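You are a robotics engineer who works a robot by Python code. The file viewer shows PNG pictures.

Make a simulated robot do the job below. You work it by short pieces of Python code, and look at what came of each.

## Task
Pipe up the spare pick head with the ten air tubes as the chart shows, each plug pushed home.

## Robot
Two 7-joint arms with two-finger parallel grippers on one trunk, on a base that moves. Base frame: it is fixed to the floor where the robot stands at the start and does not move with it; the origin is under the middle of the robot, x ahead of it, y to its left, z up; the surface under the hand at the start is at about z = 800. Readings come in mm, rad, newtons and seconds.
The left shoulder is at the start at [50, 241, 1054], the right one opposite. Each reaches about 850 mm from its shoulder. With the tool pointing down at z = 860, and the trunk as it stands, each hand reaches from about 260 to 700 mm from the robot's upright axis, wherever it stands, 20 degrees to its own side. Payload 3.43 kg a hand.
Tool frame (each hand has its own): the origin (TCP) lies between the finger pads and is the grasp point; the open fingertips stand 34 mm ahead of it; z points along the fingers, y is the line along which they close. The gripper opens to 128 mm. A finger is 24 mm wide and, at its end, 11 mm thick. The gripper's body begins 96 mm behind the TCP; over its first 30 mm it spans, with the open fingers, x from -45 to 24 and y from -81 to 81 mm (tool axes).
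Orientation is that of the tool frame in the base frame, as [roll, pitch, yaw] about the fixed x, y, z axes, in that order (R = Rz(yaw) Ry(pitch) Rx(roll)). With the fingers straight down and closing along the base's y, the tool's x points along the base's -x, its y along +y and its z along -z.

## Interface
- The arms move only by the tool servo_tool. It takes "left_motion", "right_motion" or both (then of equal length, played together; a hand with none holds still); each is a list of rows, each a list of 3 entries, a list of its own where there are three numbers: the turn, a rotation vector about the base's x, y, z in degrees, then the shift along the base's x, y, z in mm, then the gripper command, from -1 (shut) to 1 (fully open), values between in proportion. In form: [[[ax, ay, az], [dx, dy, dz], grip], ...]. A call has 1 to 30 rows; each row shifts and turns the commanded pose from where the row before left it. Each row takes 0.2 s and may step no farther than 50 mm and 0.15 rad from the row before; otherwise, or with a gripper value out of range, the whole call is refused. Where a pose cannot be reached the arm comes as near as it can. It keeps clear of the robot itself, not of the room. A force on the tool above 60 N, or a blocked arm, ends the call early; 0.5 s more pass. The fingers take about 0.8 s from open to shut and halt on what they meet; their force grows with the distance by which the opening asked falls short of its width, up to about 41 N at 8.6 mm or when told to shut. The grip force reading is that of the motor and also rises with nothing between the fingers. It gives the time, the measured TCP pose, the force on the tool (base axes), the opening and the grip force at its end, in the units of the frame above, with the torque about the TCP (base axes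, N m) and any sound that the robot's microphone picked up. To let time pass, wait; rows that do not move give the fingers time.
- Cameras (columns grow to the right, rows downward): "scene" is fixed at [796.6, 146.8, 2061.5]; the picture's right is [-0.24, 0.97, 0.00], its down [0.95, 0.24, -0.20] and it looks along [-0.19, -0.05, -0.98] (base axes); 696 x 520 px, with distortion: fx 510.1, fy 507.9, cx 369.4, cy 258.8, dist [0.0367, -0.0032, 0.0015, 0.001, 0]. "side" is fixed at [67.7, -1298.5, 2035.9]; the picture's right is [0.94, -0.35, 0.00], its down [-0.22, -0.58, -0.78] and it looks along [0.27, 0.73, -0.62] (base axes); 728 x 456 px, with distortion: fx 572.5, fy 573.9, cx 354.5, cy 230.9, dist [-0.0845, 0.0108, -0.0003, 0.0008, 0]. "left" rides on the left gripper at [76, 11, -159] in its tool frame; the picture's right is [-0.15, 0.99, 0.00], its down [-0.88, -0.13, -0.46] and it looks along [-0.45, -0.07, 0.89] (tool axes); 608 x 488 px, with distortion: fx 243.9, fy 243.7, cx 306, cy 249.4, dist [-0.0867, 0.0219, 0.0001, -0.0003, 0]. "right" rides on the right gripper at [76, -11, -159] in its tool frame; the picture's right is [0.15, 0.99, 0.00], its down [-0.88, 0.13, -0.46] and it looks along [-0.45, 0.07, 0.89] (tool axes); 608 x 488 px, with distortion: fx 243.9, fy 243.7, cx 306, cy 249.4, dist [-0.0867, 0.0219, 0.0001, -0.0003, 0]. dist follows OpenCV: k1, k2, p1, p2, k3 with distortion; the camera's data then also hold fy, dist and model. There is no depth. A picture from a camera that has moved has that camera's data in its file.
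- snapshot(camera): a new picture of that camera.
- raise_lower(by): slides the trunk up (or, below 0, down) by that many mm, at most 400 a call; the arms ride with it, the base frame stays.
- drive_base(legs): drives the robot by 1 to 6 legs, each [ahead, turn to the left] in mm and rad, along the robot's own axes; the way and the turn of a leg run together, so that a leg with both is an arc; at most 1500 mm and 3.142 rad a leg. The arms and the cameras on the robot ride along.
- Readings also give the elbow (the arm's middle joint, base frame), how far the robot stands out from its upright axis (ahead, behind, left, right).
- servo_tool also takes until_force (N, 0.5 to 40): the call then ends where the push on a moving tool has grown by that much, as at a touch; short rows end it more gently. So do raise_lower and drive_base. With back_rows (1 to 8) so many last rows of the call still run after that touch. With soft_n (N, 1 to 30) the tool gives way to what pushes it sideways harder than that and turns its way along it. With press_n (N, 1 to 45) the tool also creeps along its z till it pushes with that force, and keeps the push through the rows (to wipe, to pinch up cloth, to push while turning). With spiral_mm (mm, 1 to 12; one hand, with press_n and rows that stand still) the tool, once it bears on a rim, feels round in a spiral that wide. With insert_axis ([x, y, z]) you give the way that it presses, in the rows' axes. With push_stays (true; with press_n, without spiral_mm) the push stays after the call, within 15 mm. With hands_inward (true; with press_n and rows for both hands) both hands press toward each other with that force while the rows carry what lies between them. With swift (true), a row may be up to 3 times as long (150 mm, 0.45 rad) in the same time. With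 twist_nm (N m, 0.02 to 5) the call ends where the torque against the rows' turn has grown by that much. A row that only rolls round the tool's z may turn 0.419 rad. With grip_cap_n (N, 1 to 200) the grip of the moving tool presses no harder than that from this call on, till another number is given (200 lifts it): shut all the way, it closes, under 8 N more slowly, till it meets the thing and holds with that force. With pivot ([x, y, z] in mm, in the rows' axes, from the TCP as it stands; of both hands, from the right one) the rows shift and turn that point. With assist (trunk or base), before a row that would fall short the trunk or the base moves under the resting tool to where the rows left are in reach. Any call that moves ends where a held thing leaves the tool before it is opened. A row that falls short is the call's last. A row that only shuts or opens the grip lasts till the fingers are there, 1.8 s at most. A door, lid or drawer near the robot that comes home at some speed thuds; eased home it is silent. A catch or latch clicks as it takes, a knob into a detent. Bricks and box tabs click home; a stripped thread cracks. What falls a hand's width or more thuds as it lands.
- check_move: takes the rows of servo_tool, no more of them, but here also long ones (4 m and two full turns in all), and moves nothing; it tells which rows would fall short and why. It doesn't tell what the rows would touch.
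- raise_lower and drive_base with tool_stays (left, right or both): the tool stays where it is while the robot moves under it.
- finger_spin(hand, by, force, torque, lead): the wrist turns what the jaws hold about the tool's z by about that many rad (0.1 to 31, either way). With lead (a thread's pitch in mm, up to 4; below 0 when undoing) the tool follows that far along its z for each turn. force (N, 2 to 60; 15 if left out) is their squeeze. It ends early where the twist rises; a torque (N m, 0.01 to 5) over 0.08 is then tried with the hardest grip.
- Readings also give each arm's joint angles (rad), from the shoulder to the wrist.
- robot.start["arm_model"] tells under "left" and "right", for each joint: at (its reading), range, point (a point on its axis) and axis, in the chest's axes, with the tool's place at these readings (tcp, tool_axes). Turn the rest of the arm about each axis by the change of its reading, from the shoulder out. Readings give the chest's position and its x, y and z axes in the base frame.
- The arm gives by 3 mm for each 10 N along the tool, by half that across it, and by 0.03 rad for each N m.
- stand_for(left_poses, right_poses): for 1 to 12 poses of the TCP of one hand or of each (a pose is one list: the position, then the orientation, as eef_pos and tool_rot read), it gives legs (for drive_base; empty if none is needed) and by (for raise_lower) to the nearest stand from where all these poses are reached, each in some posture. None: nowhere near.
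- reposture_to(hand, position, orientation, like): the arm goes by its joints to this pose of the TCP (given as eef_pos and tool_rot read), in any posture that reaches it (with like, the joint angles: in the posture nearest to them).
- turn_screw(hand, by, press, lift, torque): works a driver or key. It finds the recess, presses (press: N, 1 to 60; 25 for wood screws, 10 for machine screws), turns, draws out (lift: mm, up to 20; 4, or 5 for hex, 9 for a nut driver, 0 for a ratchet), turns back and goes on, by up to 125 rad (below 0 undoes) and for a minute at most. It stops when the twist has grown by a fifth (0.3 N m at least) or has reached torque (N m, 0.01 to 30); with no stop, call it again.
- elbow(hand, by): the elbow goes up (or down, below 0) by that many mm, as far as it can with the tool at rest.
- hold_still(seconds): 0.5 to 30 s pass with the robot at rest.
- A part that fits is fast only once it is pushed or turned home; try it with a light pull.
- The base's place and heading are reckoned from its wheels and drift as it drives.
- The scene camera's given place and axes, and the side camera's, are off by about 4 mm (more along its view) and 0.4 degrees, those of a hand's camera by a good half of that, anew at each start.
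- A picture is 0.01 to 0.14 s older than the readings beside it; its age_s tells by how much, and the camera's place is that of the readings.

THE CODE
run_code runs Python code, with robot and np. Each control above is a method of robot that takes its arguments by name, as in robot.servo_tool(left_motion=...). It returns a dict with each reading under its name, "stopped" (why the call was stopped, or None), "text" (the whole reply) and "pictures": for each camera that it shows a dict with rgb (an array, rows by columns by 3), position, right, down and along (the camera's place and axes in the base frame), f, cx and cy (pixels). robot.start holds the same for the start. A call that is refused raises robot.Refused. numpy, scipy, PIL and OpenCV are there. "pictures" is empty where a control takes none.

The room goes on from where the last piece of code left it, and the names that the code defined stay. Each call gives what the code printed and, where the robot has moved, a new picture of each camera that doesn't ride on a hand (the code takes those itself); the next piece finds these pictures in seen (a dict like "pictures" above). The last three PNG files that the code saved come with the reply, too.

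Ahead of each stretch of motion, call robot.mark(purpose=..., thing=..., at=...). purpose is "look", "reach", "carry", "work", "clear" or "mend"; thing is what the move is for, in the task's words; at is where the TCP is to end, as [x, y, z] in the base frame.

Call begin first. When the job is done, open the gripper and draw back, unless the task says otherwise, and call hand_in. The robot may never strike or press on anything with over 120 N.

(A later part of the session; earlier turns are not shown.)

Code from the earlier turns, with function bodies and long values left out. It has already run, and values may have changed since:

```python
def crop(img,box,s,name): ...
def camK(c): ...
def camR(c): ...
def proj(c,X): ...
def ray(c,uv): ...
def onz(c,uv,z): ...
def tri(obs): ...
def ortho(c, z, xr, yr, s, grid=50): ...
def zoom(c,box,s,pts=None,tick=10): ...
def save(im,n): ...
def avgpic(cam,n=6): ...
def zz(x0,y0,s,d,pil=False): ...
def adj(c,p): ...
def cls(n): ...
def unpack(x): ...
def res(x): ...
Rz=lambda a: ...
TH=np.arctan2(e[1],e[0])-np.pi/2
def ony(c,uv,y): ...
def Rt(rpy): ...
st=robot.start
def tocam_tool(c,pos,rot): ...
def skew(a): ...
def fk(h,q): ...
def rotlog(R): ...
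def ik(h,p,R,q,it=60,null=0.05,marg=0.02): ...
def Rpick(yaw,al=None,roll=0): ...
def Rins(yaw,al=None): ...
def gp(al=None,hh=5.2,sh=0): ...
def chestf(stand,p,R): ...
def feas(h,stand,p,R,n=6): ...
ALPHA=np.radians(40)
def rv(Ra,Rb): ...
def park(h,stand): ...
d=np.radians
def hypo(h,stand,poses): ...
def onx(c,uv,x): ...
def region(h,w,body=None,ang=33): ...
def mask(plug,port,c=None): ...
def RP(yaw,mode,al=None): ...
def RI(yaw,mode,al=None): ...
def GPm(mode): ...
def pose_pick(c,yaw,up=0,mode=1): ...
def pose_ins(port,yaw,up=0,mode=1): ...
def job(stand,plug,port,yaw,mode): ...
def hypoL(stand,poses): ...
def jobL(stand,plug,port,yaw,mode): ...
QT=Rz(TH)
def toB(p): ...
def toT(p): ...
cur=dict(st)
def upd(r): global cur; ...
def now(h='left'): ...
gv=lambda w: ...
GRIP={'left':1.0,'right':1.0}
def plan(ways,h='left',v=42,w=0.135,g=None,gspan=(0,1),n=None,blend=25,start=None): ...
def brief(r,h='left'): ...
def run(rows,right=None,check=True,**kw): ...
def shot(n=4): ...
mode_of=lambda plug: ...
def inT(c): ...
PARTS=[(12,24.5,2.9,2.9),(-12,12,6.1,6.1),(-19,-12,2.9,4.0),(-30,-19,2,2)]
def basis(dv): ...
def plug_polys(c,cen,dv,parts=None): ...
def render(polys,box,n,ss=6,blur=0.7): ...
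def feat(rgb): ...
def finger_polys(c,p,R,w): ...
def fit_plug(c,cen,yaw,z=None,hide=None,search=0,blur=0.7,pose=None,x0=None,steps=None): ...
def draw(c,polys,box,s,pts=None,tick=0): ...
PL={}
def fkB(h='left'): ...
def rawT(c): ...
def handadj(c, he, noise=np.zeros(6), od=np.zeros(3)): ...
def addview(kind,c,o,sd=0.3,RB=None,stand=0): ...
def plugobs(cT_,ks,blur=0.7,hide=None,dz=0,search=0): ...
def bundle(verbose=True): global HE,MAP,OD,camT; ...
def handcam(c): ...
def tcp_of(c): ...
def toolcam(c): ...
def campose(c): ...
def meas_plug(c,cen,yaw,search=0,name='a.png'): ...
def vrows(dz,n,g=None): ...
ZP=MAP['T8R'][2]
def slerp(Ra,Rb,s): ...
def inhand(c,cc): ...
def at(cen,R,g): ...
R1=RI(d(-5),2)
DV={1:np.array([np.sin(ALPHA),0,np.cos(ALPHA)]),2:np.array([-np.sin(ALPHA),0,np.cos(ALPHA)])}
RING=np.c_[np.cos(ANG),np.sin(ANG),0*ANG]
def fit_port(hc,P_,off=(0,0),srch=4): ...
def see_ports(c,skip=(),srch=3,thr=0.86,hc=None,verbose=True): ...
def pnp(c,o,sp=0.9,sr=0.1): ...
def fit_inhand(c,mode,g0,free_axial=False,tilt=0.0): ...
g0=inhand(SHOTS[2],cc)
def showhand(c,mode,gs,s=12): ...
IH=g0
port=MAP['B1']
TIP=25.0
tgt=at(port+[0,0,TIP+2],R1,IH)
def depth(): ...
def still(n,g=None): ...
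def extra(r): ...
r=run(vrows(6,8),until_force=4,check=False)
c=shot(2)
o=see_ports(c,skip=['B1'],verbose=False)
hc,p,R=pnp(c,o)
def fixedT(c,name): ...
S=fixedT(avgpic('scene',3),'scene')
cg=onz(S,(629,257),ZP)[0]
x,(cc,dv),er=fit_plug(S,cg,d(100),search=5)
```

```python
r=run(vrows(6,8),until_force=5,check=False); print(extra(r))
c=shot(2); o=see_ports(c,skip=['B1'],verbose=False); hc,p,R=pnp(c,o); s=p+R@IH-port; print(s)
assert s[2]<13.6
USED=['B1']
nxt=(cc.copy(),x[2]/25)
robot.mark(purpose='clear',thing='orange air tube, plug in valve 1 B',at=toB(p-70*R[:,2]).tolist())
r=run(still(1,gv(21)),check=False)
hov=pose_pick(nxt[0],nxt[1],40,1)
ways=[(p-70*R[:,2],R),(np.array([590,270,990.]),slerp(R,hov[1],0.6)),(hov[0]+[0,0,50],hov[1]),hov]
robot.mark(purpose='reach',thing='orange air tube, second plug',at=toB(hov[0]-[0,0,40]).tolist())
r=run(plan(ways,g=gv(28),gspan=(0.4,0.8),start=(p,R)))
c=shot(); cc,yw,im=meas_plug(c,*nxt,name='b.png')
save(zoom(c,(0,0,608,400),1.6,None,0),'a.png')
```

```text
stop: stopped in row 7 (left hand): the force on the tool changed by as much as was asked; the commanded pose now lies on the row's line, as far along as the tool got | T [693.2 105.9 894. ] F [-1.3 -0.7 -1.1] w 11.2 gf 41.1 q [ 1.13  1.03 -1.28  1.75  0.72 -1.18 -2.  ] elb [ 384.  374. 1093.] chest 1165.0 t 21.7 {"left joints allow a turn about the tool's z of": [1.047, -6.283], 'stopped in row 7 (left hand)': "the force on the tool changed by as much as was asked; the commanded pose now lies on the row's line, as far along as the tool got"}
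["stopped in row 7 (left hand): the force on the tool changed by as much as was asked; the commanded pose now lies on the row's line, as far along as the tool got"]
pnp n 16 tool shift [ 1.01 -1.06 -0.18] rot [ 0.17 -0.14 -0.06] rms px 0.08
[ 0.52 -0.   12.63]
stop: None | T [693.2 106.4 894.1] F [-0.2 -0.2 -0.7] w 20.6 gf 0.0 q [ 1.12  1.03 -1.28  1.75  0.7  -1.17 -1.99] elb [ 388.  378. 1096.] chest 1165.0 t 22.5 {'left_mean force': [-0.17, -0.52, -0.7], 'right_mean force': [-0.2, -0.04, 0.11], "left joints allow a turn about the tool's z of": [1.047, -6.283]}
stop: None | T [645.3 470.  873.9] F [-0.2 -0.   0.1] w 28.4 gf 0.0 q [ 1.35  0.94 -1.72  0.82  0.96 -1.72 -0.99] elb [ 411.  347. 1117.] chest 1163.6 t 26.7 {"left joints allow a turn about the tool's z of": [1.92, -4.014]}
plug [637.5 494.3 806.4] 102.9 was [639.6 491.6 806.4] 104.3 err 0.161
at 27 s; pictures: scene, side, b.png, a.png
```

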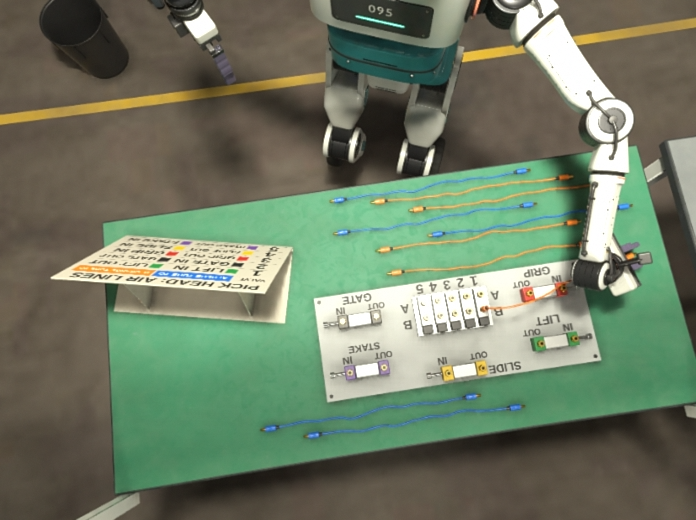

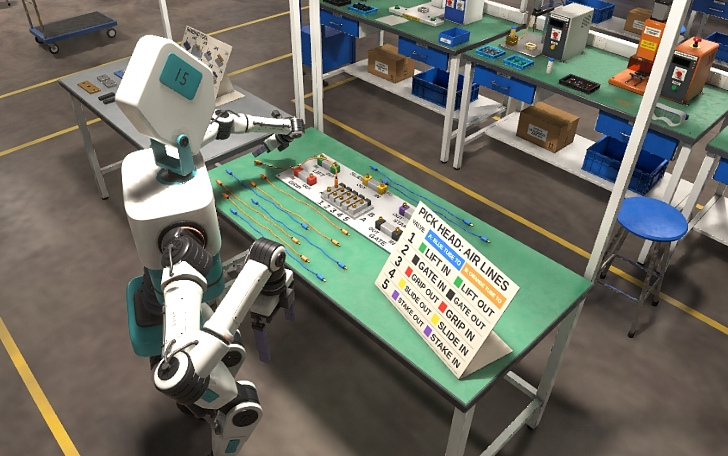

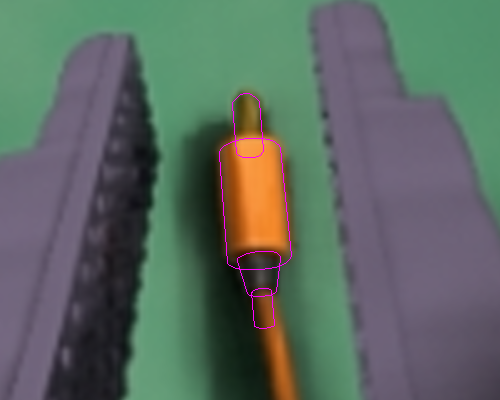

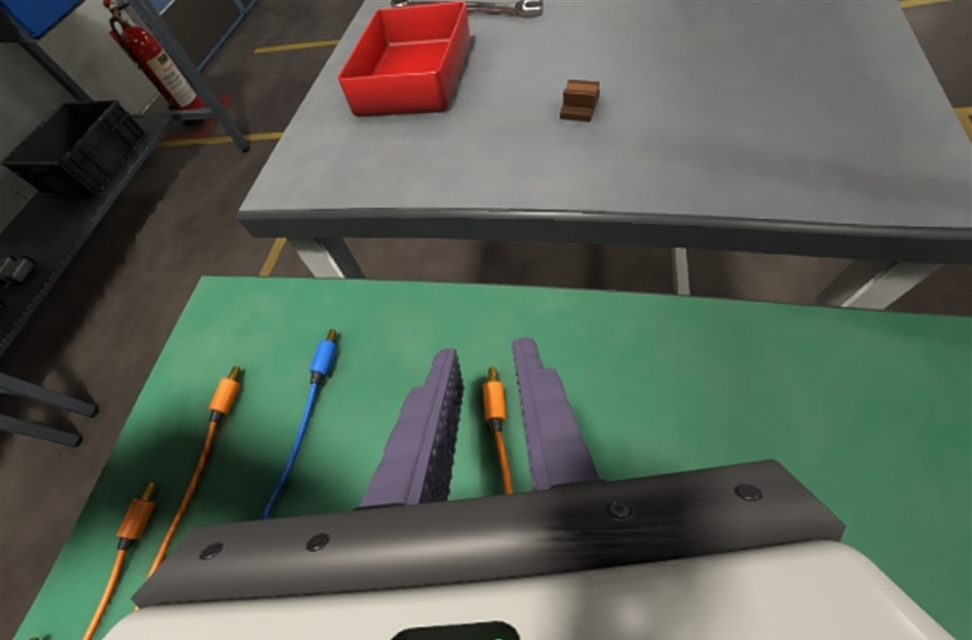

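```python
GP=gp(hh=5.5,sh=3.0)
def grab(c,cc,yw,mode,thing):
    global IH,MODE
    tgt=pose_pick(cc,yw,0,mode); robot.mark(purpose='reach',thing=thing,at=toB(tgt[0]).tolist())
    p,R=campose(c); rows=plan([(tgt[0]+[0,0,18],tgt[1]),tgt],v=14,blend=8,start=(p,R))
    r=run(rows+[[[0,0,0],[0,0,0],-1]])
    c2=shot(2); MODE=mode; IH=GPm(mode).copy(); print('inhand by pose',inhand(c2,cc).round(2),'nominal',IH.round(2))
    assert 9.5<r['left_grip_width']<12.5,'grip width'
    return c2
def carry(c,sleeves,port,yaw,thing,up=30,v=34):
    global R1,PORT
    p,R=campose(c); R1=RI(d(yaw),MODE); PORT=port; P_=MAP[port]
    ways=[at(s,slerp(R,R1,f),IH) for s,f in sleeves]+[at(P_+[0,0,12+up],R1,IH)]
    robot.mark(purpose='carry',thing=thing,at=toB(ways[-1][0]).tolist())
    return run(plan(ways,v=v,w=0.13,start=(p,R)))
def hoverlook(n=4):
    global hc,pT,RT_,oP
    c=shot(n); oP=see_ports(c,skip=USED,verbose=False); print(list(oP)); hc,pT,RT_=pnp(c,oP)
    print('tip - port',(pT+RT_@(IH+TIP*DV[MODE])-MAP[PORT]).round(2),'axis',(RT_@DV[MODE]).round(3))
    a=zoom(c,(0,0,608,380),1.7,None,0); u=proj(hc,pT+RT_@IH)[0]; box=(int(u[0])-30,int(u[1])-(52 if MODE==1 else 30),int(u[0])+30,int(u[1])+(28 if MODE==1 else 50))
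    b=draw(hc,[h for _,_,h in plug_polys(hc,pT+RT_@IH,RT_@DV[MODE])]+[proj(hc,MAP[PORT]+RING*3.1)],box,646/80)
    if MODE==1: a=a[::-1,::-1]; b=b[::-1,::-1]
    save(np.hstack([a[:645],b[:645]]),'a.png'); return c
c2=grab(c,cc,yw,1,'orange air tube, second plug')
carry(c2,[([642,472,865],0.1),([705,385,950],0.55),([800,255,945],0.97)],'LIFT_OUT',-15,'orange air tube, plug for LIFT OUT')
c=hoverlook()
```

```text
stop: None | T [642.8 469.9 830.2] F [ 1.9 -0.6  6.5] w 11.8 gf 40.8 q [ 1.25  0.9  -1.7   0.76  0.96 -1.64 -0.97] elb [ 412.  339. 1098.] chest 1166.3 t 28.8 {"left joints allow a turn about the tool's z of": [2.094, -4.014]}
inhand by pose [-5.38  0.   35.16] nominal [-5.86  0.   32.76]
stop: None | T [790.5 232.1 912.3] F [ 0.5 -0.1 -0.7] w 11.7 gf 40.5 q [ 1.25  1.14 -1.33  1.27  1.25 -0.81  0.33] elb [ 377.  402. 1123.] chest 1165.0 t 32.7 {"left joints allow a turn about the tool's z of": [3.316, -2.618]}
['A1', 'A2', 'B2', 'B3', 'B4', 'B5', 'GRIP_OUT', 'LIFT_OUT', 'LIFT_IN', 'SLIDE_OUT', 'SLIDE_IN', 'STAKE_IN']
pnp n 12 tool shift [ 0.29 -0.21 -0.09] rot [ 0.02  0.   -0.03] rms px 0.12
tip - port [-1.46  3.32 12.41] axis [-0.  0. -1.]
at 33 s; pictures: scene, side, a.png
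```

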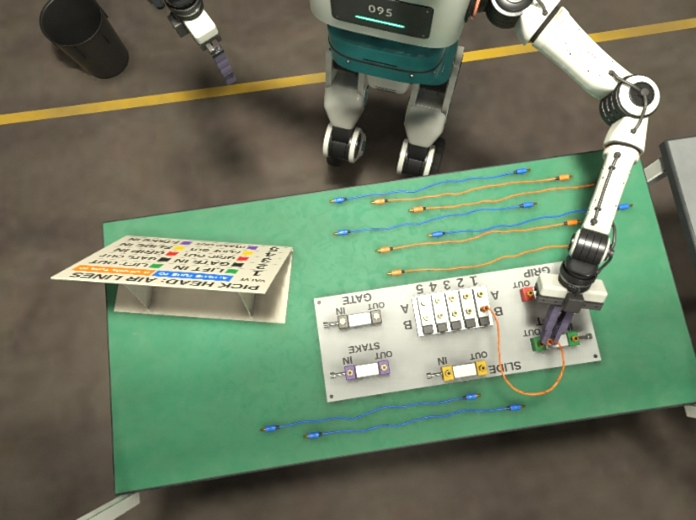

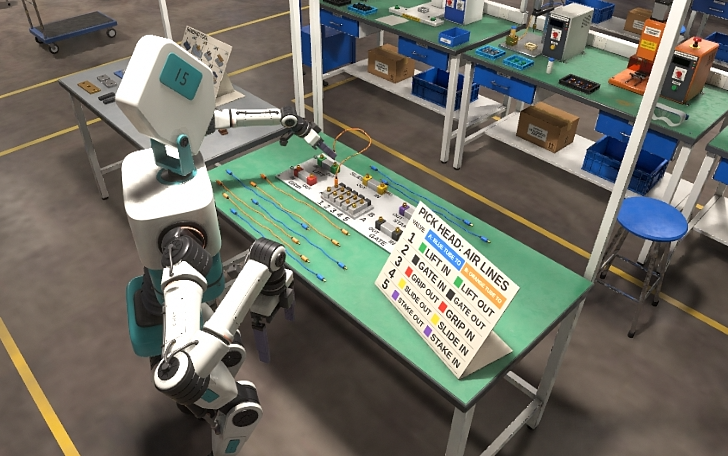

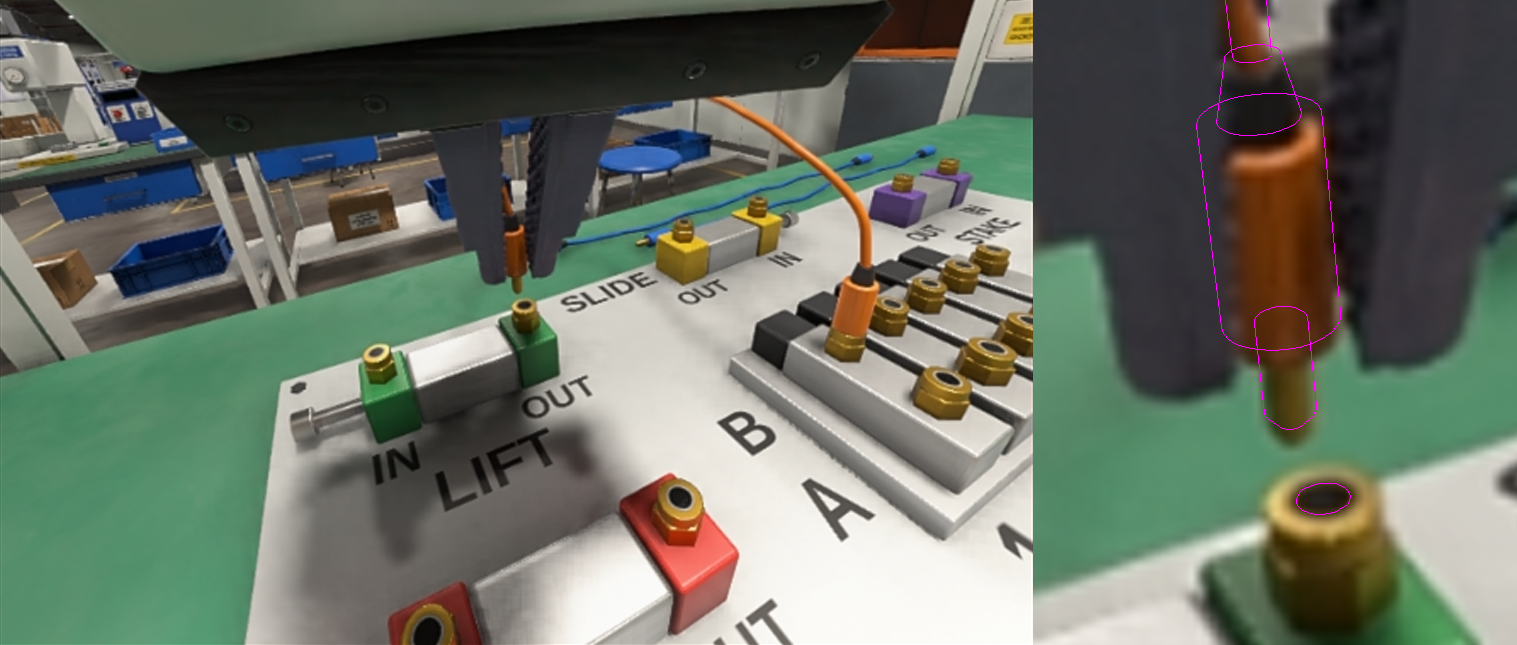

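```python
def setIH(c2,cc):
    global IH
    g=inhand(c2,cc); s=1 if MODE==1 else -1; corner=np.array([-12*s,0,34.]); up=np.array([s*np.cos(ALPHA),0,-np.sin(ALPHA)])
    hh=(g-corner)@up; sh=(g-corner)@DV[MODE]; print('hh',round(hh,2),'sh',round(sh,2))
    if cur['left_contact_force'][2]>2 and cur['left_eef_pos'][2]<850: hh=6.5
    IH=corner+up*np.clip(hh,3.5,6.5)+DV[MODE]*sh
setIH(c2,cc); IH=np.array([-12,0,34.])+6.4*np.array([np.cos(ALPHA),0,-np.sin(ALPHA)])+((IH-[-12,0,34])@DV[1])*DV[1]; print(IH)
def seat(n=2):
    c=shot(n); o=see_ports(c,skip=USED+[PORT],verbose=False); hc_,p,R=pnp(c,o); s=p+R@IH-MAP[PORT]; print('sleeve - port',s.round(2)); return s,p,R,c
def lower(thing):
    P_=MAP[PORT]; robot.mark(purpose='work',thing=thing,at=toB(at(P_+[0,0,12],R1,IH)[0]).tolist())
    tgt=at(P_+[0,0,TIP+3.5],R1,IH); dl=tgt[0]-pT; dr=rv(RT_,R1); n=max(2,int(np.ceil(np.linalg.norm(dl)/4.5)))
    wl=np.array([min(1,(i+1)/max(1,n-1))-min(1,i/max(1,n-1)) for i in range(n)])
    rows=[[(QT@dr*wl[i]).tolist(),(QT@[dl[0]*wl[i],dl[1]*wl[i],dl[2]/n]).tolist(),-1] for i in range(n)]+vrows(-18,8)
    r=run(rows,until_force=6,check=False); return seat()
def press(N=22,n=5):
    r=run(still(n),press_n=N,insert_axis=[0,0,-1],check=False); return r
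def pull(dz=3.5):
    r=run(vrows(dz,2)+still(3),check=False); return r
s,p,R,c=lower('orange air tube, push plug into LIFT OUT')
if s[2]<21.5:
    r=press(); r=pull(); s,p,R,c=seat()
save(zoom(c,(250,170,370,280),6,tick=0)[::-1,::-1].copy(),'a.png')
```

```text
hh 4.33 sh 5.15
[-3.79  0.   33.83]
stop: stopped in row 10 (left hand): the force on the tool changed by as much as was asked; the commanded pose now lies on the row's line, as far along as the tool got | T [793.7 226.  893.9] F [-1.6  2.2  2.1] w 11.7 gf 41.3 q [ 1.22  1.11 -1.33  1.24  1.21 -0.78  0.37] elb [ 378.  395. 1114.] chest 1165.0 t 35.5 {"left joints allow a turn about the tool's z of": [3.316, -2.618], 'stopped in row 10 (left hand)': "the force on the tool changed by as much as was asked; the commanded pose now lies on the row's line, as far along as the tool got"}
pnp n 7 tool shift [ 0.44 -0.76  1.23] rot [ 0.11 -0.06 -0.03] rms px 0.11
sleeve - port [ 0.74 -0.37 16.81]
stop: None | T [792.8 226.8 889.1] F [-7.6  4.7 16.6] w 11.7 gf 40.8 q [ 1.19  1.11 -1.33  1.25  1.18 -0.74  0.4 ] elb [ 377.  395. 1110.] chest 1164.3 t 36.7 {'left_mean force': [-6.64, 0.49, 10.5], 'right_mean force': [-0.22, -0.32, -0.06], "left joints allow a turn about the tool's z of": [3.316, -2.618], 'heard': 'snap'}
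stop: None | T [792.9 226.8 889.1] F [-7.3  4.6 13.9] w 11.7 gf 41.0 q [ 1.19  1.12 -1.32  1.25  1.18 -0.74  0.4 ] elb [ 377.  395. 1110.] chest 1164.1 t 37.8 {'left_mean force': [-8.17, 2.35, 14.28], 'right_mean force': [-0.08, 0.15, 0.09], "left joints allow a turn about the tool's z of": [3.316, -2.618]}
pnp n 8 tool shift [ 0.83 -0.36  0.45] rot [ 0.1   0.03 -0.06] rms px 0.15
sleeve - port [ 0.73 -0.35 11.28]
at 38 s; pictures: scene, side, a.png
```

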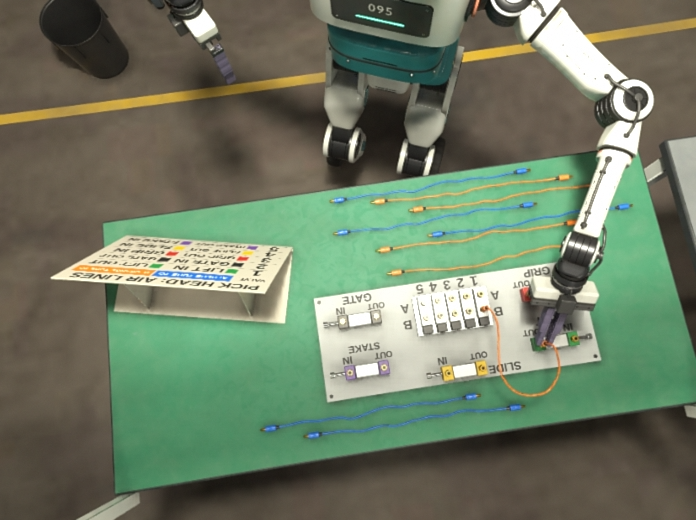

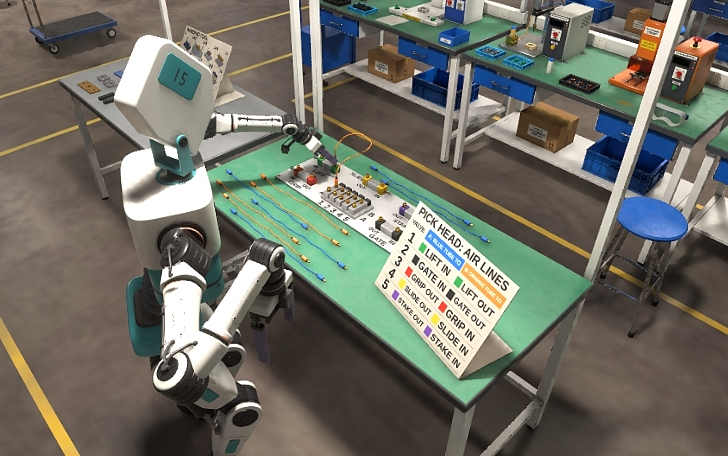

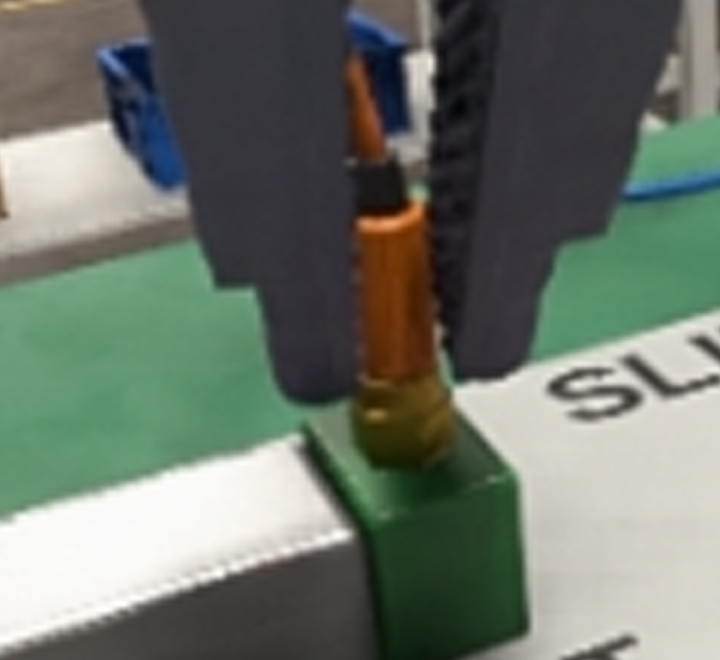

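```python
def pull():
    Fz=max(cur['left_contact_force'][2],0); dz=Fz/1.7+3.0
    r=run(vrows(dz,3)+still(3),check=False); return r
def release(thing):
    p,R=now(); robot.mark(purpose='clear',thing=thing,at=toB(p-70*R[:,2]).tolist()); USED.append(PORT)
    return run([[[0,0,0],[0,0,0],gv(21)]],check=False)
r=pull(); s,p,R,c=seat()
assert s[2]<12.6 and r['left_mean force'][2]<-2.5
release('orange air tube, plug in LIFT OUT')
c7,y7=MAP['T7R'],PL['T7R'][1]
hov=pose_pick(c7,y7,40,2); back=Rz(-TH)@[80,0,0]
robot.mark(purpose='reach',thing='second orange air tube, right plug',at=toB(hov[0]-[0,0,40]).tolist())
ways=[(p-90*R[:,2],R),(np.array([620,200,985.]),slerp(R,hov[1],0.55)),(hov[0]-back+[0,0,50],hov[1])]
r=run(plan(ways,g=gv(28),gspan=(0.4,0.8),start=(p,R)))
r=upd(robot.drive_base(legs=[[80,0]])); brief(r); print(r['robot x, y, heading'])
r=run(plan([hov],v=25))
c=shot(); o=see_ports(c,skip=USED,srch=6); 
cc,yw,im=meas_plug(c,c7,y7,search=4,name='b.png')
save(zoom(c,(0,0,608,400),1.6,None,0),'a.png')
```

```text
stop: None | T [793.7 227.3 888.4] F [-1.3  2.5  0.3] w 11.7 gf 41.3 q [ 1.2   1.11 -1.32  1.24  1.2  -0.77  0.38] elb [ 379.  395. 1114.] chest 1163.3 t 39.1 {'left_mean force': [-2.81, 1.8, -0.37], 'right_mean force': [-0.17, -0.01, -0.23], "left joints allow a turn about the tool's z of": [3.316, -2.618]}
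pnp n 7 tool shift [ 0.17 -0.46 -0.71] rot [ 0.07  0.03 -0.01] rms px 0.18
sleeve - port [ 0.99 -0.55 11.34]
Traceback (most recent call last):
  File "code34", line 9, in <module>
    assert s[2]<12.6 and r['left_mean force'][2]<-2.5
           ^^^^^^^^^^^^^^^^^^^^^^^^^^^^^^^^^^^^^^^^^^
AssertionError
at 39 s; pictures: scene, side
```

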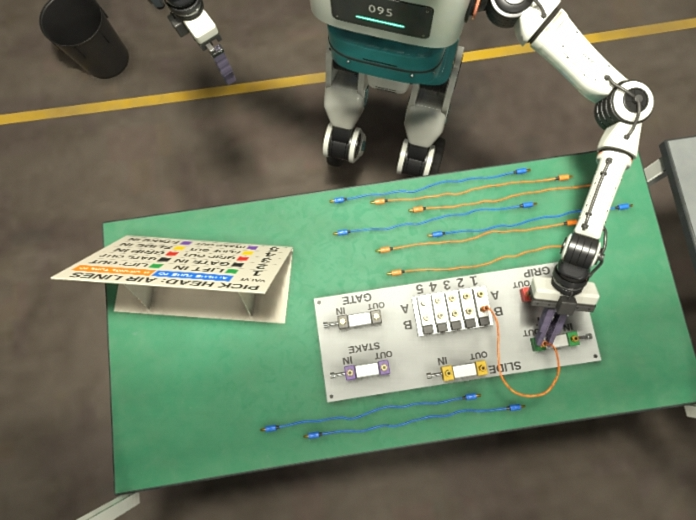

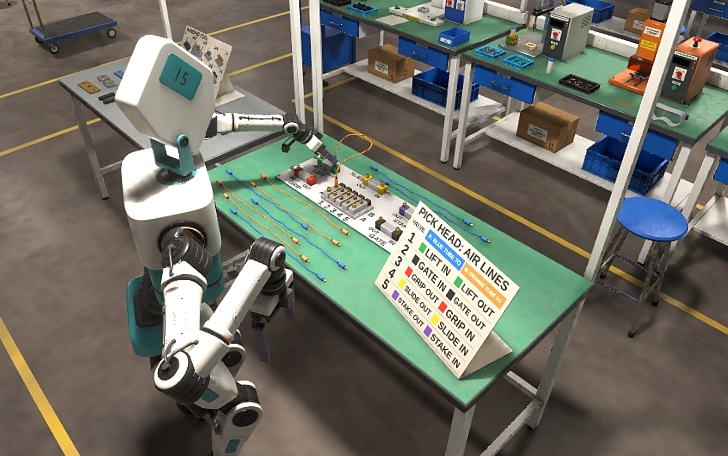

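```python
def pull():
    Fz=max(cur['left_contact_force'][2],0); dz=Fz/1.2+4.0
    r=run(vrows(dz,2 if dz<8 else 4)+still(3),check=False); return r
r=pull(); s,p,R,c=seat()
assert s[2]<12.6 and r['left_mean force'][2]<-2.5
release('orange air tube, plug in LIFT OUT')
c7,y7=MAP['T7R'],PL['T7R'][1]
hov=pose_pick(c7,y7,40,2); back=Rz(-TH)@[80,0,0]
robot.mark(purpose='reach',thing='second orange air tube, right plug',at=toB(hov[0]-[0,0,40]).tolist())
ways=[(p-90*R[:,2],R),(np.array([620,200,985.]),slerp(R,hov[1],0.55)),(hov[0]-back+[0,0,50],hov[1])]
r=run(plan(ways,g=gv(28),gspan=(0.4,0.8)))
r=upd(robot.drive_base(legs=[[80,0]])); brief(r); print(r['robot x, y, heading'])
r=run(plan([hov],v=25))
c=shot(); o=see_ports(c,skip=USED,srch=6); 
cc,yw,im=meas_plug(c,c7,y7,search=4,name='b.png')
save(zoom(c,(0,0,608,400),1.6,None,0),'a.png')
```

```text
stop: None | T [793.8 227.3 888.5] F [ 1.   2.9 -3.5] w 11.7 gf 41.4 q [ 1.2   1.11 -1.32  1.25  1.2  -0.78  0.38] elb [ 379.  395. 1114.] chest 1164.5 t 40.2 {'left_mean force': [-0.18, 3.01, -4.56], 'right_mean force': [-0.36, -0.24, 0.12], "left joints allow a turn about the tool's z of": [3.316, -2.618]}
pnp n 7 tool shift [ 0.85 -0.33 -0.83] rot [ 0.19  0.03 -0.08] rms px 0.13
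sleeve - port [ 1.05 -0.58 11.36]
stop: None | T [793.9 227.2 888.9] F [-0.9  0.  -0.2] w 21.5 gf 0.1 q [ 1.2   1.11 -1.32  1.24  1.2  -0.77  0.38] elb [ 381.  394. 1112.] chest 1164.5 t 41.9 {'left_mean force': [-0.33, -0.06, -0.57], 'right_mean force': [0.42, 0.05, 0.04], "left joints allow a turn about the tool's z of": [3.316, -2.618]}
stop: None | T [519.9 -28.6 925.6] F [ 0.3 -0.2 -0.3] w 28.7 gf 0.0 q [ 1.13  1.16 -1.31  1.87  1.92 -0.74 -0.74] elb [ 366.  409. 1110.] chest 1164.2 t 45.2 {"left joints allow a turn about the tool's z of": [2.269, -4.363]}
stop: None | T [593.  -59.5 925.5] F [-1.1 -0.6  0.5] w 28.7 gf 0.0 q [ 1.13  1.16 -1.31  1.87  1.92 -0.74 -0.74] elb [ 442.  376. 1108.] chest 1163.8 t 46.5 {}
[79.8, -0.1, -0.001]
stop: None | T [592.8 -56.9 871.3] F [-0.3 -0.5 -0.3] w 28.7 gf 0.2 q [ 1.01  1.13 -1.33  1.81  1.92 -0.66 -0.86] elb [ 436.  374. 1088.] chest 1163.8 t 47.7 {"left joints allow a turn about the tool's z of": [2.094, -4.538]}
{'A3': ([-2.6, -0.2], np.float64(0.94)), 'A4': ([-1.6, 0.0], np.float64(0.93)), 'B4': ([-1.8, 0.0], np.float64(0.93)), 'A5': ([-1.0, 0.1], np.float64(0.93)), 'B5': ([-1.4, 0.1], np.float64(0.88)), 'GATE_OUT': ([-1.2, 0.2], np.float64(0.8))}
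plug [591.2 -78.1 806.6] -90.3 was [591.7 -78.6 806.6] -90.1 err 0.159
at 48 s; pictures: scene, side, b.png, a.png
```

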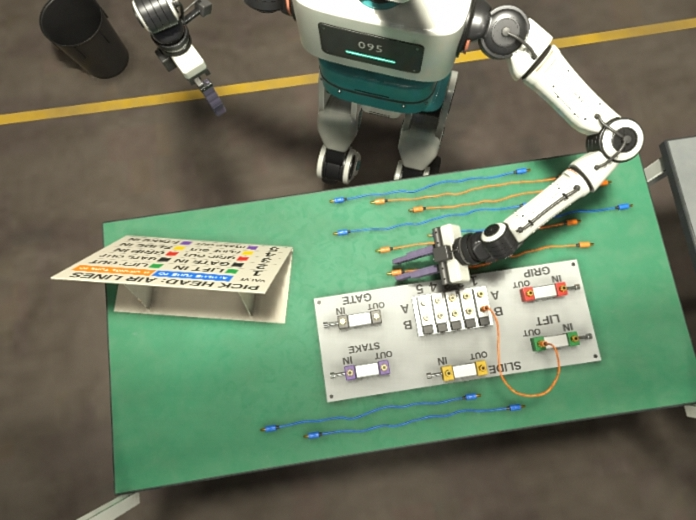

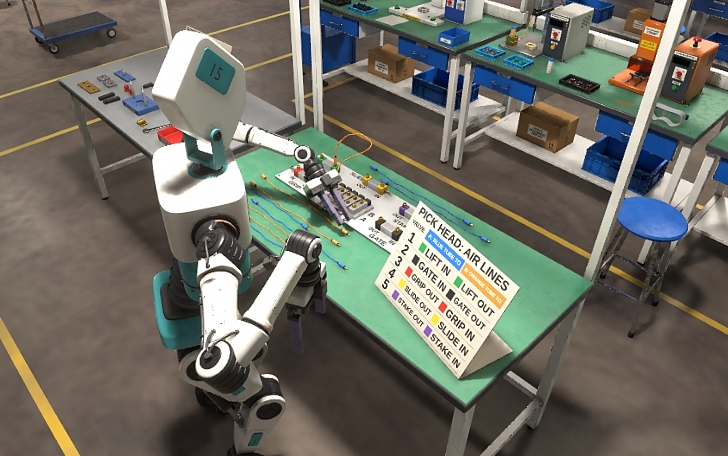

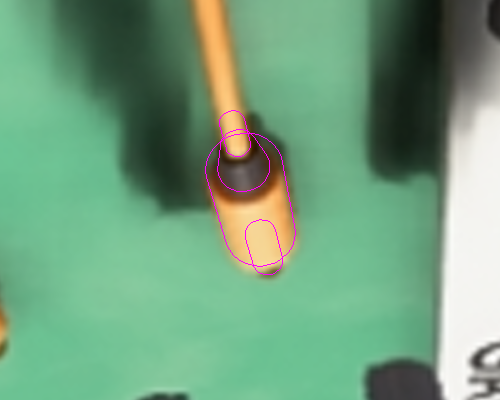

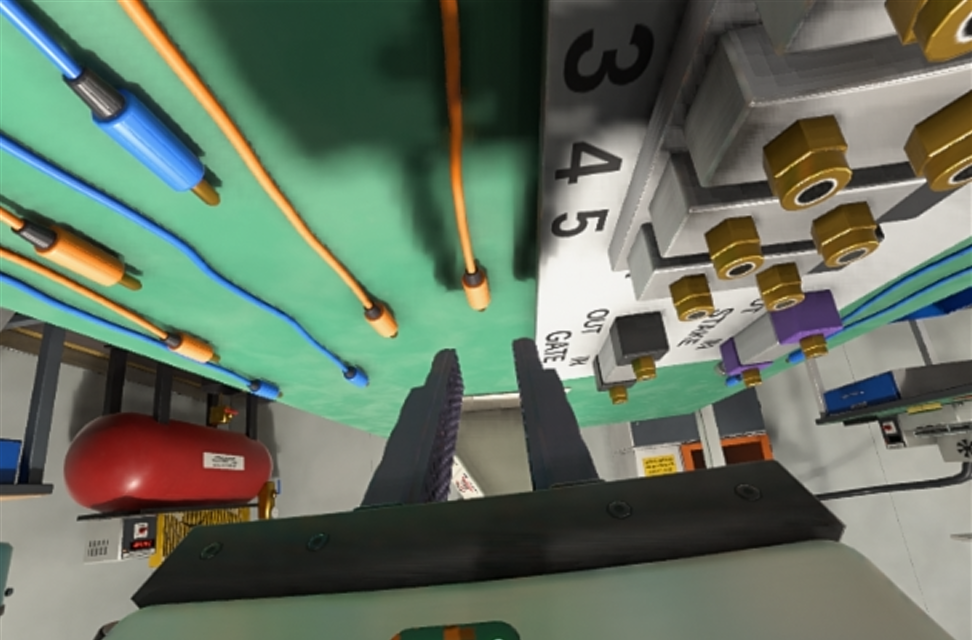

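```python
GP=gp(hh=5.0,sh=3.0)
def grab(c,cc,yw,mode,thing):
    global IH,MODE
    tgt=pose_pick(cc,yw,0,mode); robot.mark(purpose='reach',thing=thing,at=toB(tgt[0]).tolist())
    p,R=campose(c); rows=plan([(tgt[0]+[0,0,18],tgt[1]),tgt],v=14,blend=8,start=(p,R))
    r=run(rows+[[[0,0,0],[0,0,0],-1]])
    c2=shot(2); MODE=mode; g=inhand(c2,cc); s=1 if MODE==1 else -1; corner=np.array([-12*s,0,34.]); up=np.array([s*np.cos(ALPHA),0,-np.sin(ALPHA)])
    hh=(g-corner)@up; sh=(g-corner)@DV[MODE]; print('hh',round(hh,2),'sh',round(sh,2))
    hh=6.0 if r['left_contact_force'][2]>2.5 else np.clip((hh+5.0)/2,3.5,6.3)
    IH=corner+up*hh+DV[MODE]*sh
    assert 9.5<r['left_grip_width']<12.5,'grip width'
    return c2
c2=grab(c,cc,yw,2,'second orange air tube, right plug')
carry(c2,[([592,-120,850],0.03),([600,-228,890],0.15),([720,-160,965],0.65),([838,-25,945],1.0)],'SLIDE_IN',28,'second orange air tube, plug for SLIDE IN')
c=hoverlook()
```

```text
stop: None | T [590.7 -57.6 834.7] F [-0.7  0.5 -0.1] w 11.0 gf 41.0 q [ 0.93  1.09 -1.33  1.75  1.92 -0.61 -0.95] elb [ 437.  364. 1071.] chest 1163.8 t 49.6 {"left joints allow a turn about the tool's z of": [2.094, -4.538]}
hh 3.55 sh 3.75
stop: None | T [828.1 -16.6 920. ] F [-0.1  0.7  0.7] w 11.0 gf 41.3 q [ 1.65  0.37 -1.98  1.03  1.1  -1.31 -1.44] elb [ 522.  146. 1178.] chest 1163.8 t 54.0 {"left joints allow a turn about the tool's z of": [1.571, -5.411]}
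['GRIP_OUT', 'GRIP_IN', 'LIFT_IN', 'SLIDE_OUT']
pnp n 4 tool shift [0.94 0.9  0.12] rot [ 0.09 -0.11 -0.04] rms px 0.14
tip - port [ 0.9  -0.07 19.46] axis [ 0.01  0.   -1.  ]
at 54 s; pictures: scene, side, a.png
```

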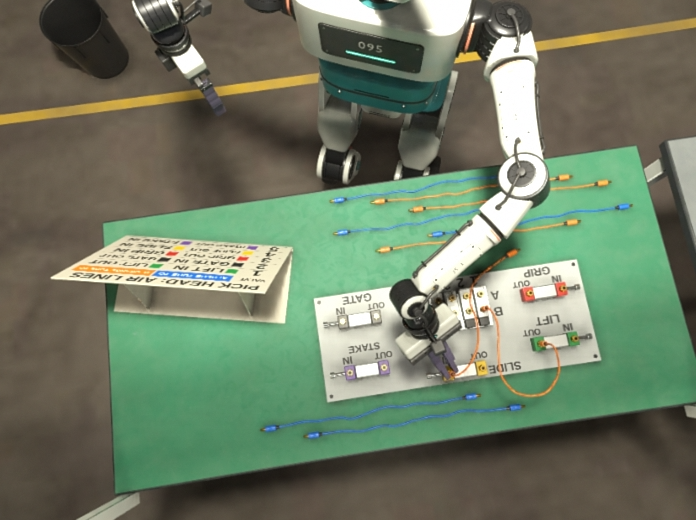

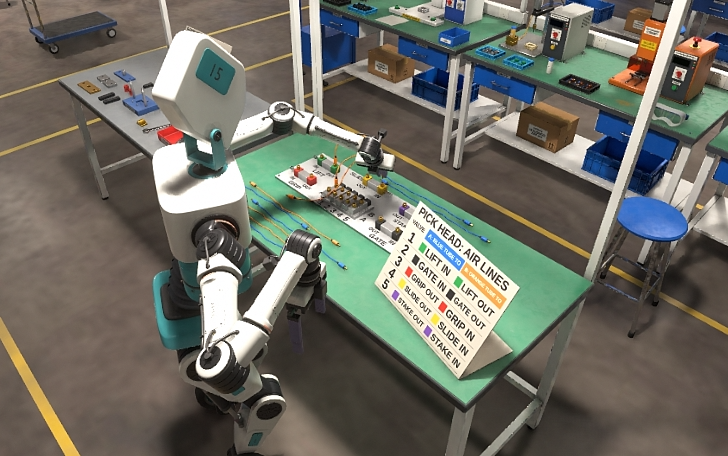

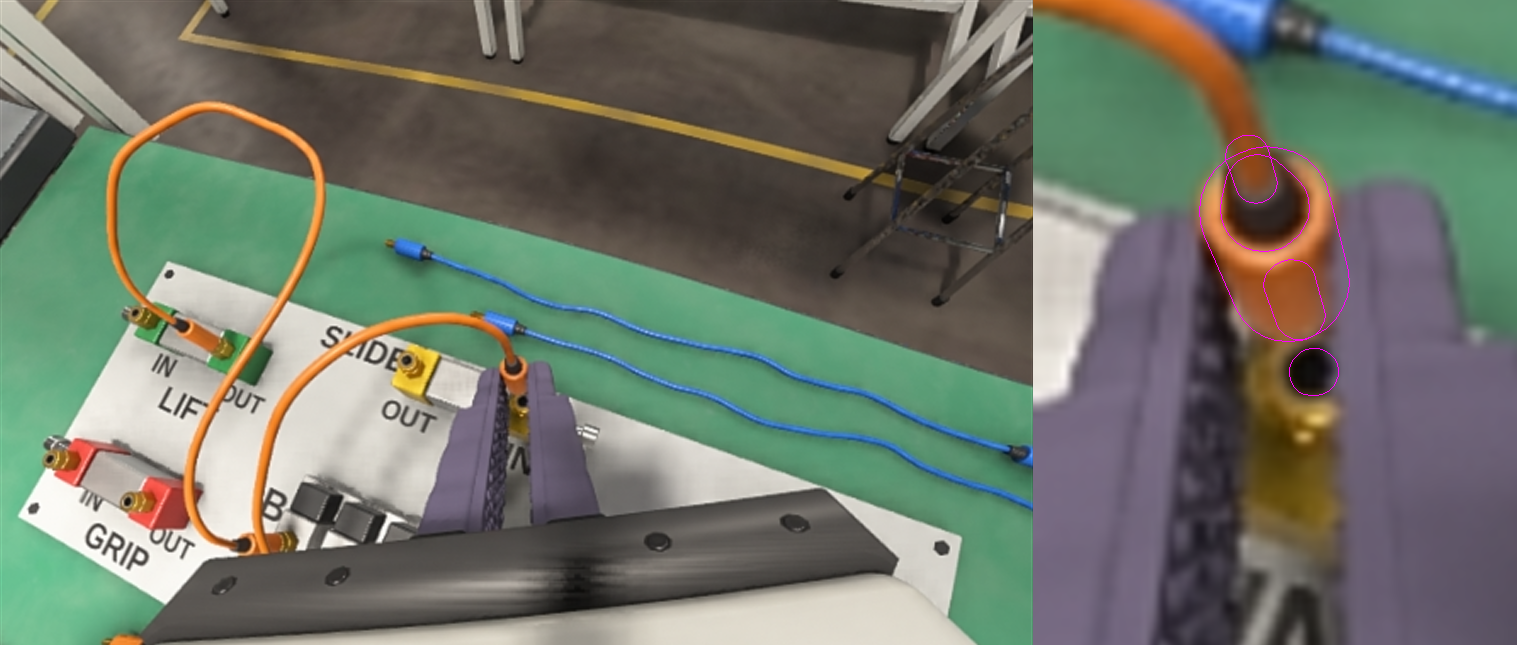

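```python
def plugin(thing):
    global s,p,R,c
    s,p,R,c=lower(thing)
    if s[2]>21.5: print('NOT IN BORE'); return False
    r=press(); snap=r.get('heard'); r=pull(); s,p,R,c=seat(); F=r['left_mean force'][2]
    print('heard',snap,'pull',F,'seat',s[2].round(2)); return F<-2.5 and s[2]<14
def free_plug(px,yaw,search=6,box=None,name='a.png'):
    S=fixedT(avgpic('scene',3),'scene'); cg=onz(S,px,ZP)[0]; x,(cc,dv),er=fit_plug(S,cg,d(yaw),search=search); print('free plug',cc.round(1),round(np.degrees(x[2]/25),1),round(er,3))
    u=proj(S,cc)[0]; box=box or (int(u[0])-70,int(u[1])-40,int(u[0])+50,int(u[1])+50)
    if name: save(draw(S,[h for _,_,h in plug_polys(S,cc,dv)],box,7),name)
    return cc,x[2]/25
ok=plugin('second orange air tube, push plug into SLIDE IN'); print(ok)
nxt=free_plug((512,254),105)
save(zoom(avgpic('side',3),(260,130,400,240),7,tick=0),'b.png')
```

```text
stop: stopped in row 10 (left hand): the force on the tool changed by as much as was asked; the commanded pose now lies on the row's line, as far along as the tool got | T [827.9 -17.1 892.2] F [0.6 2.7 0.5] w 11.6 gf 40.8 q [ 1.6   0.36 -1.98  1.    1.09 -1.28 -1.43] elb [ 523.  141. 1168.] chest 1163.7 t 56.7 {"left joints allow a turn about the tool's z of": [1.571, -5.236], 'stopped in row 10 (left hand)': "the force on the tool changed by as much as was asked; the commanded pose now lies on the row's line, as far along as the tool got"}
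pnp n 3 tool shift [-1.1   1.28 -0.27] rot [ 0.11  0.01 -0.04] rms px 0.21
sleeve - port [ 0.18 -0.8  18.18]
stop: None | T [826.3 -17.  888.5] F [-1.9  3.4 18.1] w 11.6 gf 41.1 q [ 1.58  0.35 -1.98  1.    1.06 -1.27 -1.4 ] elb [ 524.  139. 1159.] chest 1163.4 t 58.0 {'left_mean force': [-1.4, 2.21, 11.18], 'right_mean force': [0.04, -0.24, -0.05], "left joints allow a turn about the tool's z of": [1.571, -5.236], 'heard': 'snap'}
stop: None | T [827.8 -16.9 888.9] F [ 4.1  0.1 -9.1] w 11.6 gf 41.2 q [ 1.59  0.36 -1.97  1.    1.08 -1.28 -1.43] elb [ 525.  142. 1159.] chest 1162.3 t 59.5 {'left_mean force': [3.82, 3.09, -8.49], 'right_mean force': [0.07, -0.39, -0.43], "left joints allow a turn about the tool's z of": [1.571, -5.236]}
pnp n 3 tool shift [-1.05  1.64 -0.21] rot [ 0.12  0.   -0.03] rms px 0.18
sleeve - port [-0.1  -0.75 12.74]
heard snap pull -8.49 seat 12.74
True
free plug [586.6 210.8 806.4] 109.4 0.146
at 60 s; pictures: scene, side, a.png, b.png
```

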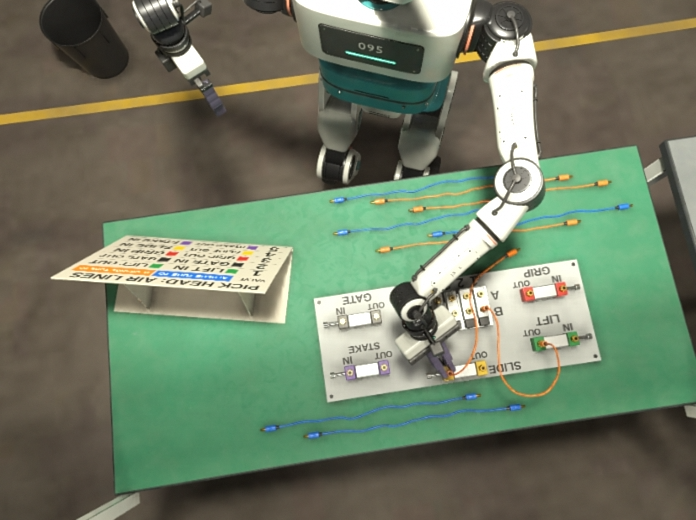

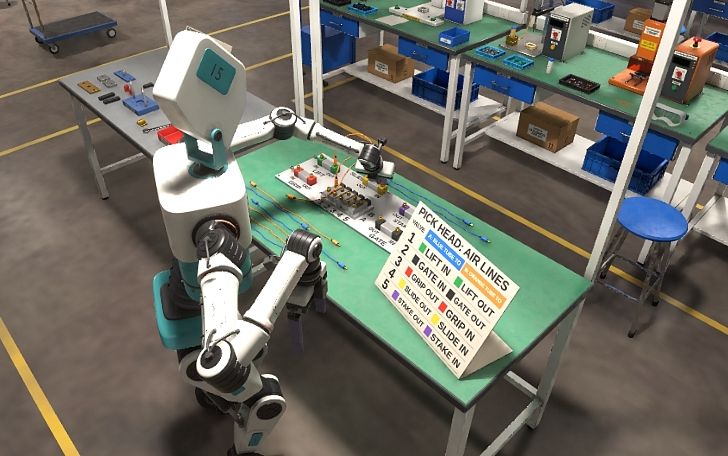

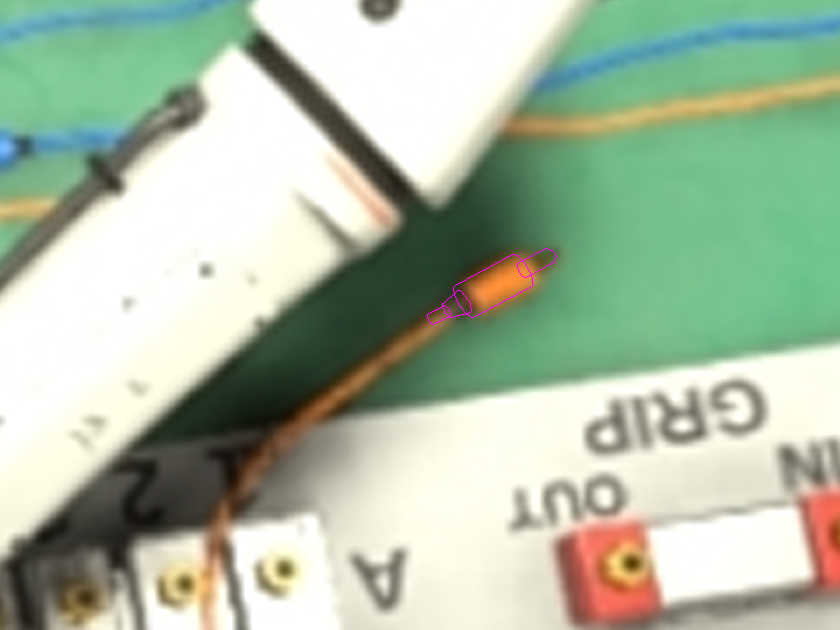

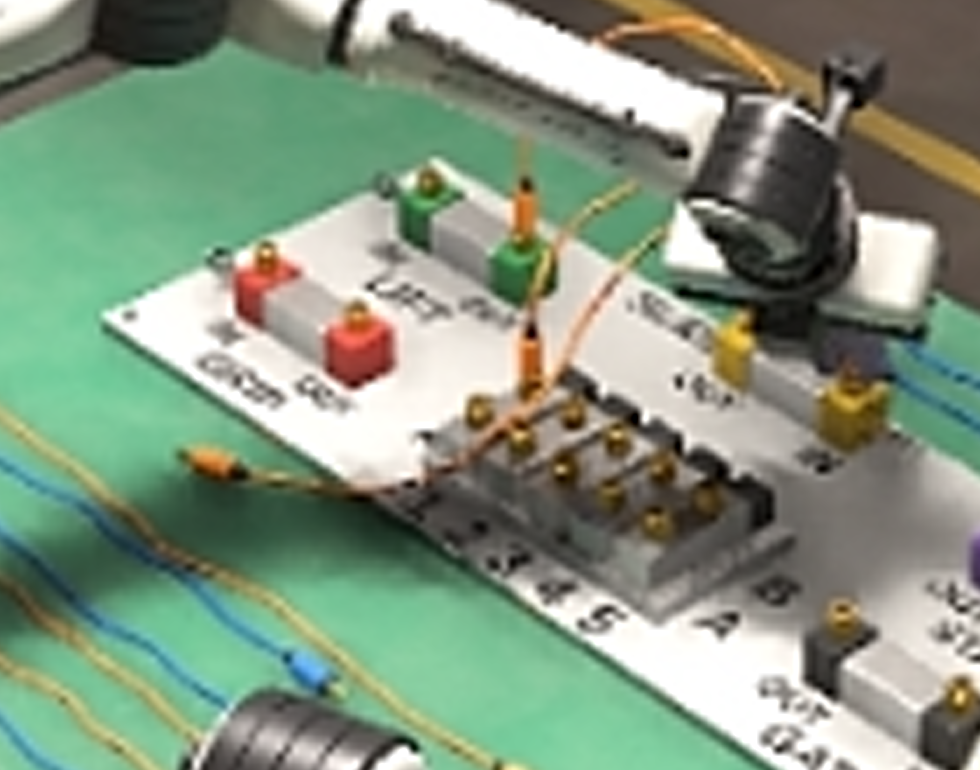

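```python
def set_alpha(a):
    global ALPHA,GP,DV
    ALPHA=d(a); GP=gp(hh=5.0,sh=3.0); DV={1:np.array([np.sin(ALPHA),0,np.cos(ALPHA)]),2:np.array([-np.sin(ALPHA),0,np.cos(ALPHA)])}
def pull():
    Fz=max(cur['left_contact_force'][2],0); dz=Fz/1.3+3.5
    r=run(vrows(dz,2 if dz<8 else 4)+still(3),check=False); return r
def plug3d(cc,yw,views):
    rays=[];planes=[]
    for v in views:
        x,(c_,dv),er=fit_plug(v,cc,yw,search=5); rays.append((v,proj(v,c_)[0])); n=np.cross(c_-v['position'],dv); planes.append(n/np.linalg.norm(n))
    X,rs=tri(rays); print('two-view centre',X.round(1),rs); return X
plug3d(*nxt,[fixedT(avgpic('scene',2),'scene'),fixedT(avgpic('side',3),'side')])
release('second orange air tube, plug in SLIDE IN')
set_alpha(48)
hov=pose_pick(nxt[0],d(103),42,1)
robot.mark(purpose='reach',thing='second orange air tube, second plug',at=toB(hov[0]-[0,0,42]).tolist())
ways=[(p-80*R[:,2],R),(np.array([660,0,1000.]),slerp(R,hov[1],0.5)),(hov[0]+[0,-15,70],hov[1]),hov]
r=run(plan(ways,g=gv(28),gspan=(0.4,0.8)))
c=shot(); cc,yw,im=meas_plug(c,*nxt,search=4,name='b.png')
save(zoom(avgpic('side',3),(260,130,400,240),7,tick=0),'a.png')
```

```text
two-view centre [587.2 209.9 808. ] [array([-0.1,  0.1]), array([-0.1, -0. ])]
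stop: None | T [827.8 -17.1 888.9] F [0.3 0.5 0.7] w 20.4 gf 0.1 q [ 1.58  0.36 -1.96  0.99  1.08 -1.27 -1.44] elb [ 523.  143. 1158.] chest 1164.1 t 61.1 {'left_mean force': [-0.22, 0.22, 0.08], 'right_mean force': [0.03, -0.11, -0.17], "left joints allow a turn about the tool's z of": [1.571, -5.236]}
stop: None | T [586.7 196.2 884.8] F [0.3 0.7 0.3] w 28.7 gf 0.1 q [ 1.8   0.78 -2.24  1.65  1.59 -1.79 -0.15] elb [ 504.  279. 1202.] chest 1164.2 t 64.6 {"left joints allow a turn about the tool's z of": [2.793, -3.142]}
plug [586.6 211.9 806.4] 109.3 was [586.6 210.8 806.4] 109.4 err 0.188
at 65 s; pictures: scene, side, b.png, a.png
```

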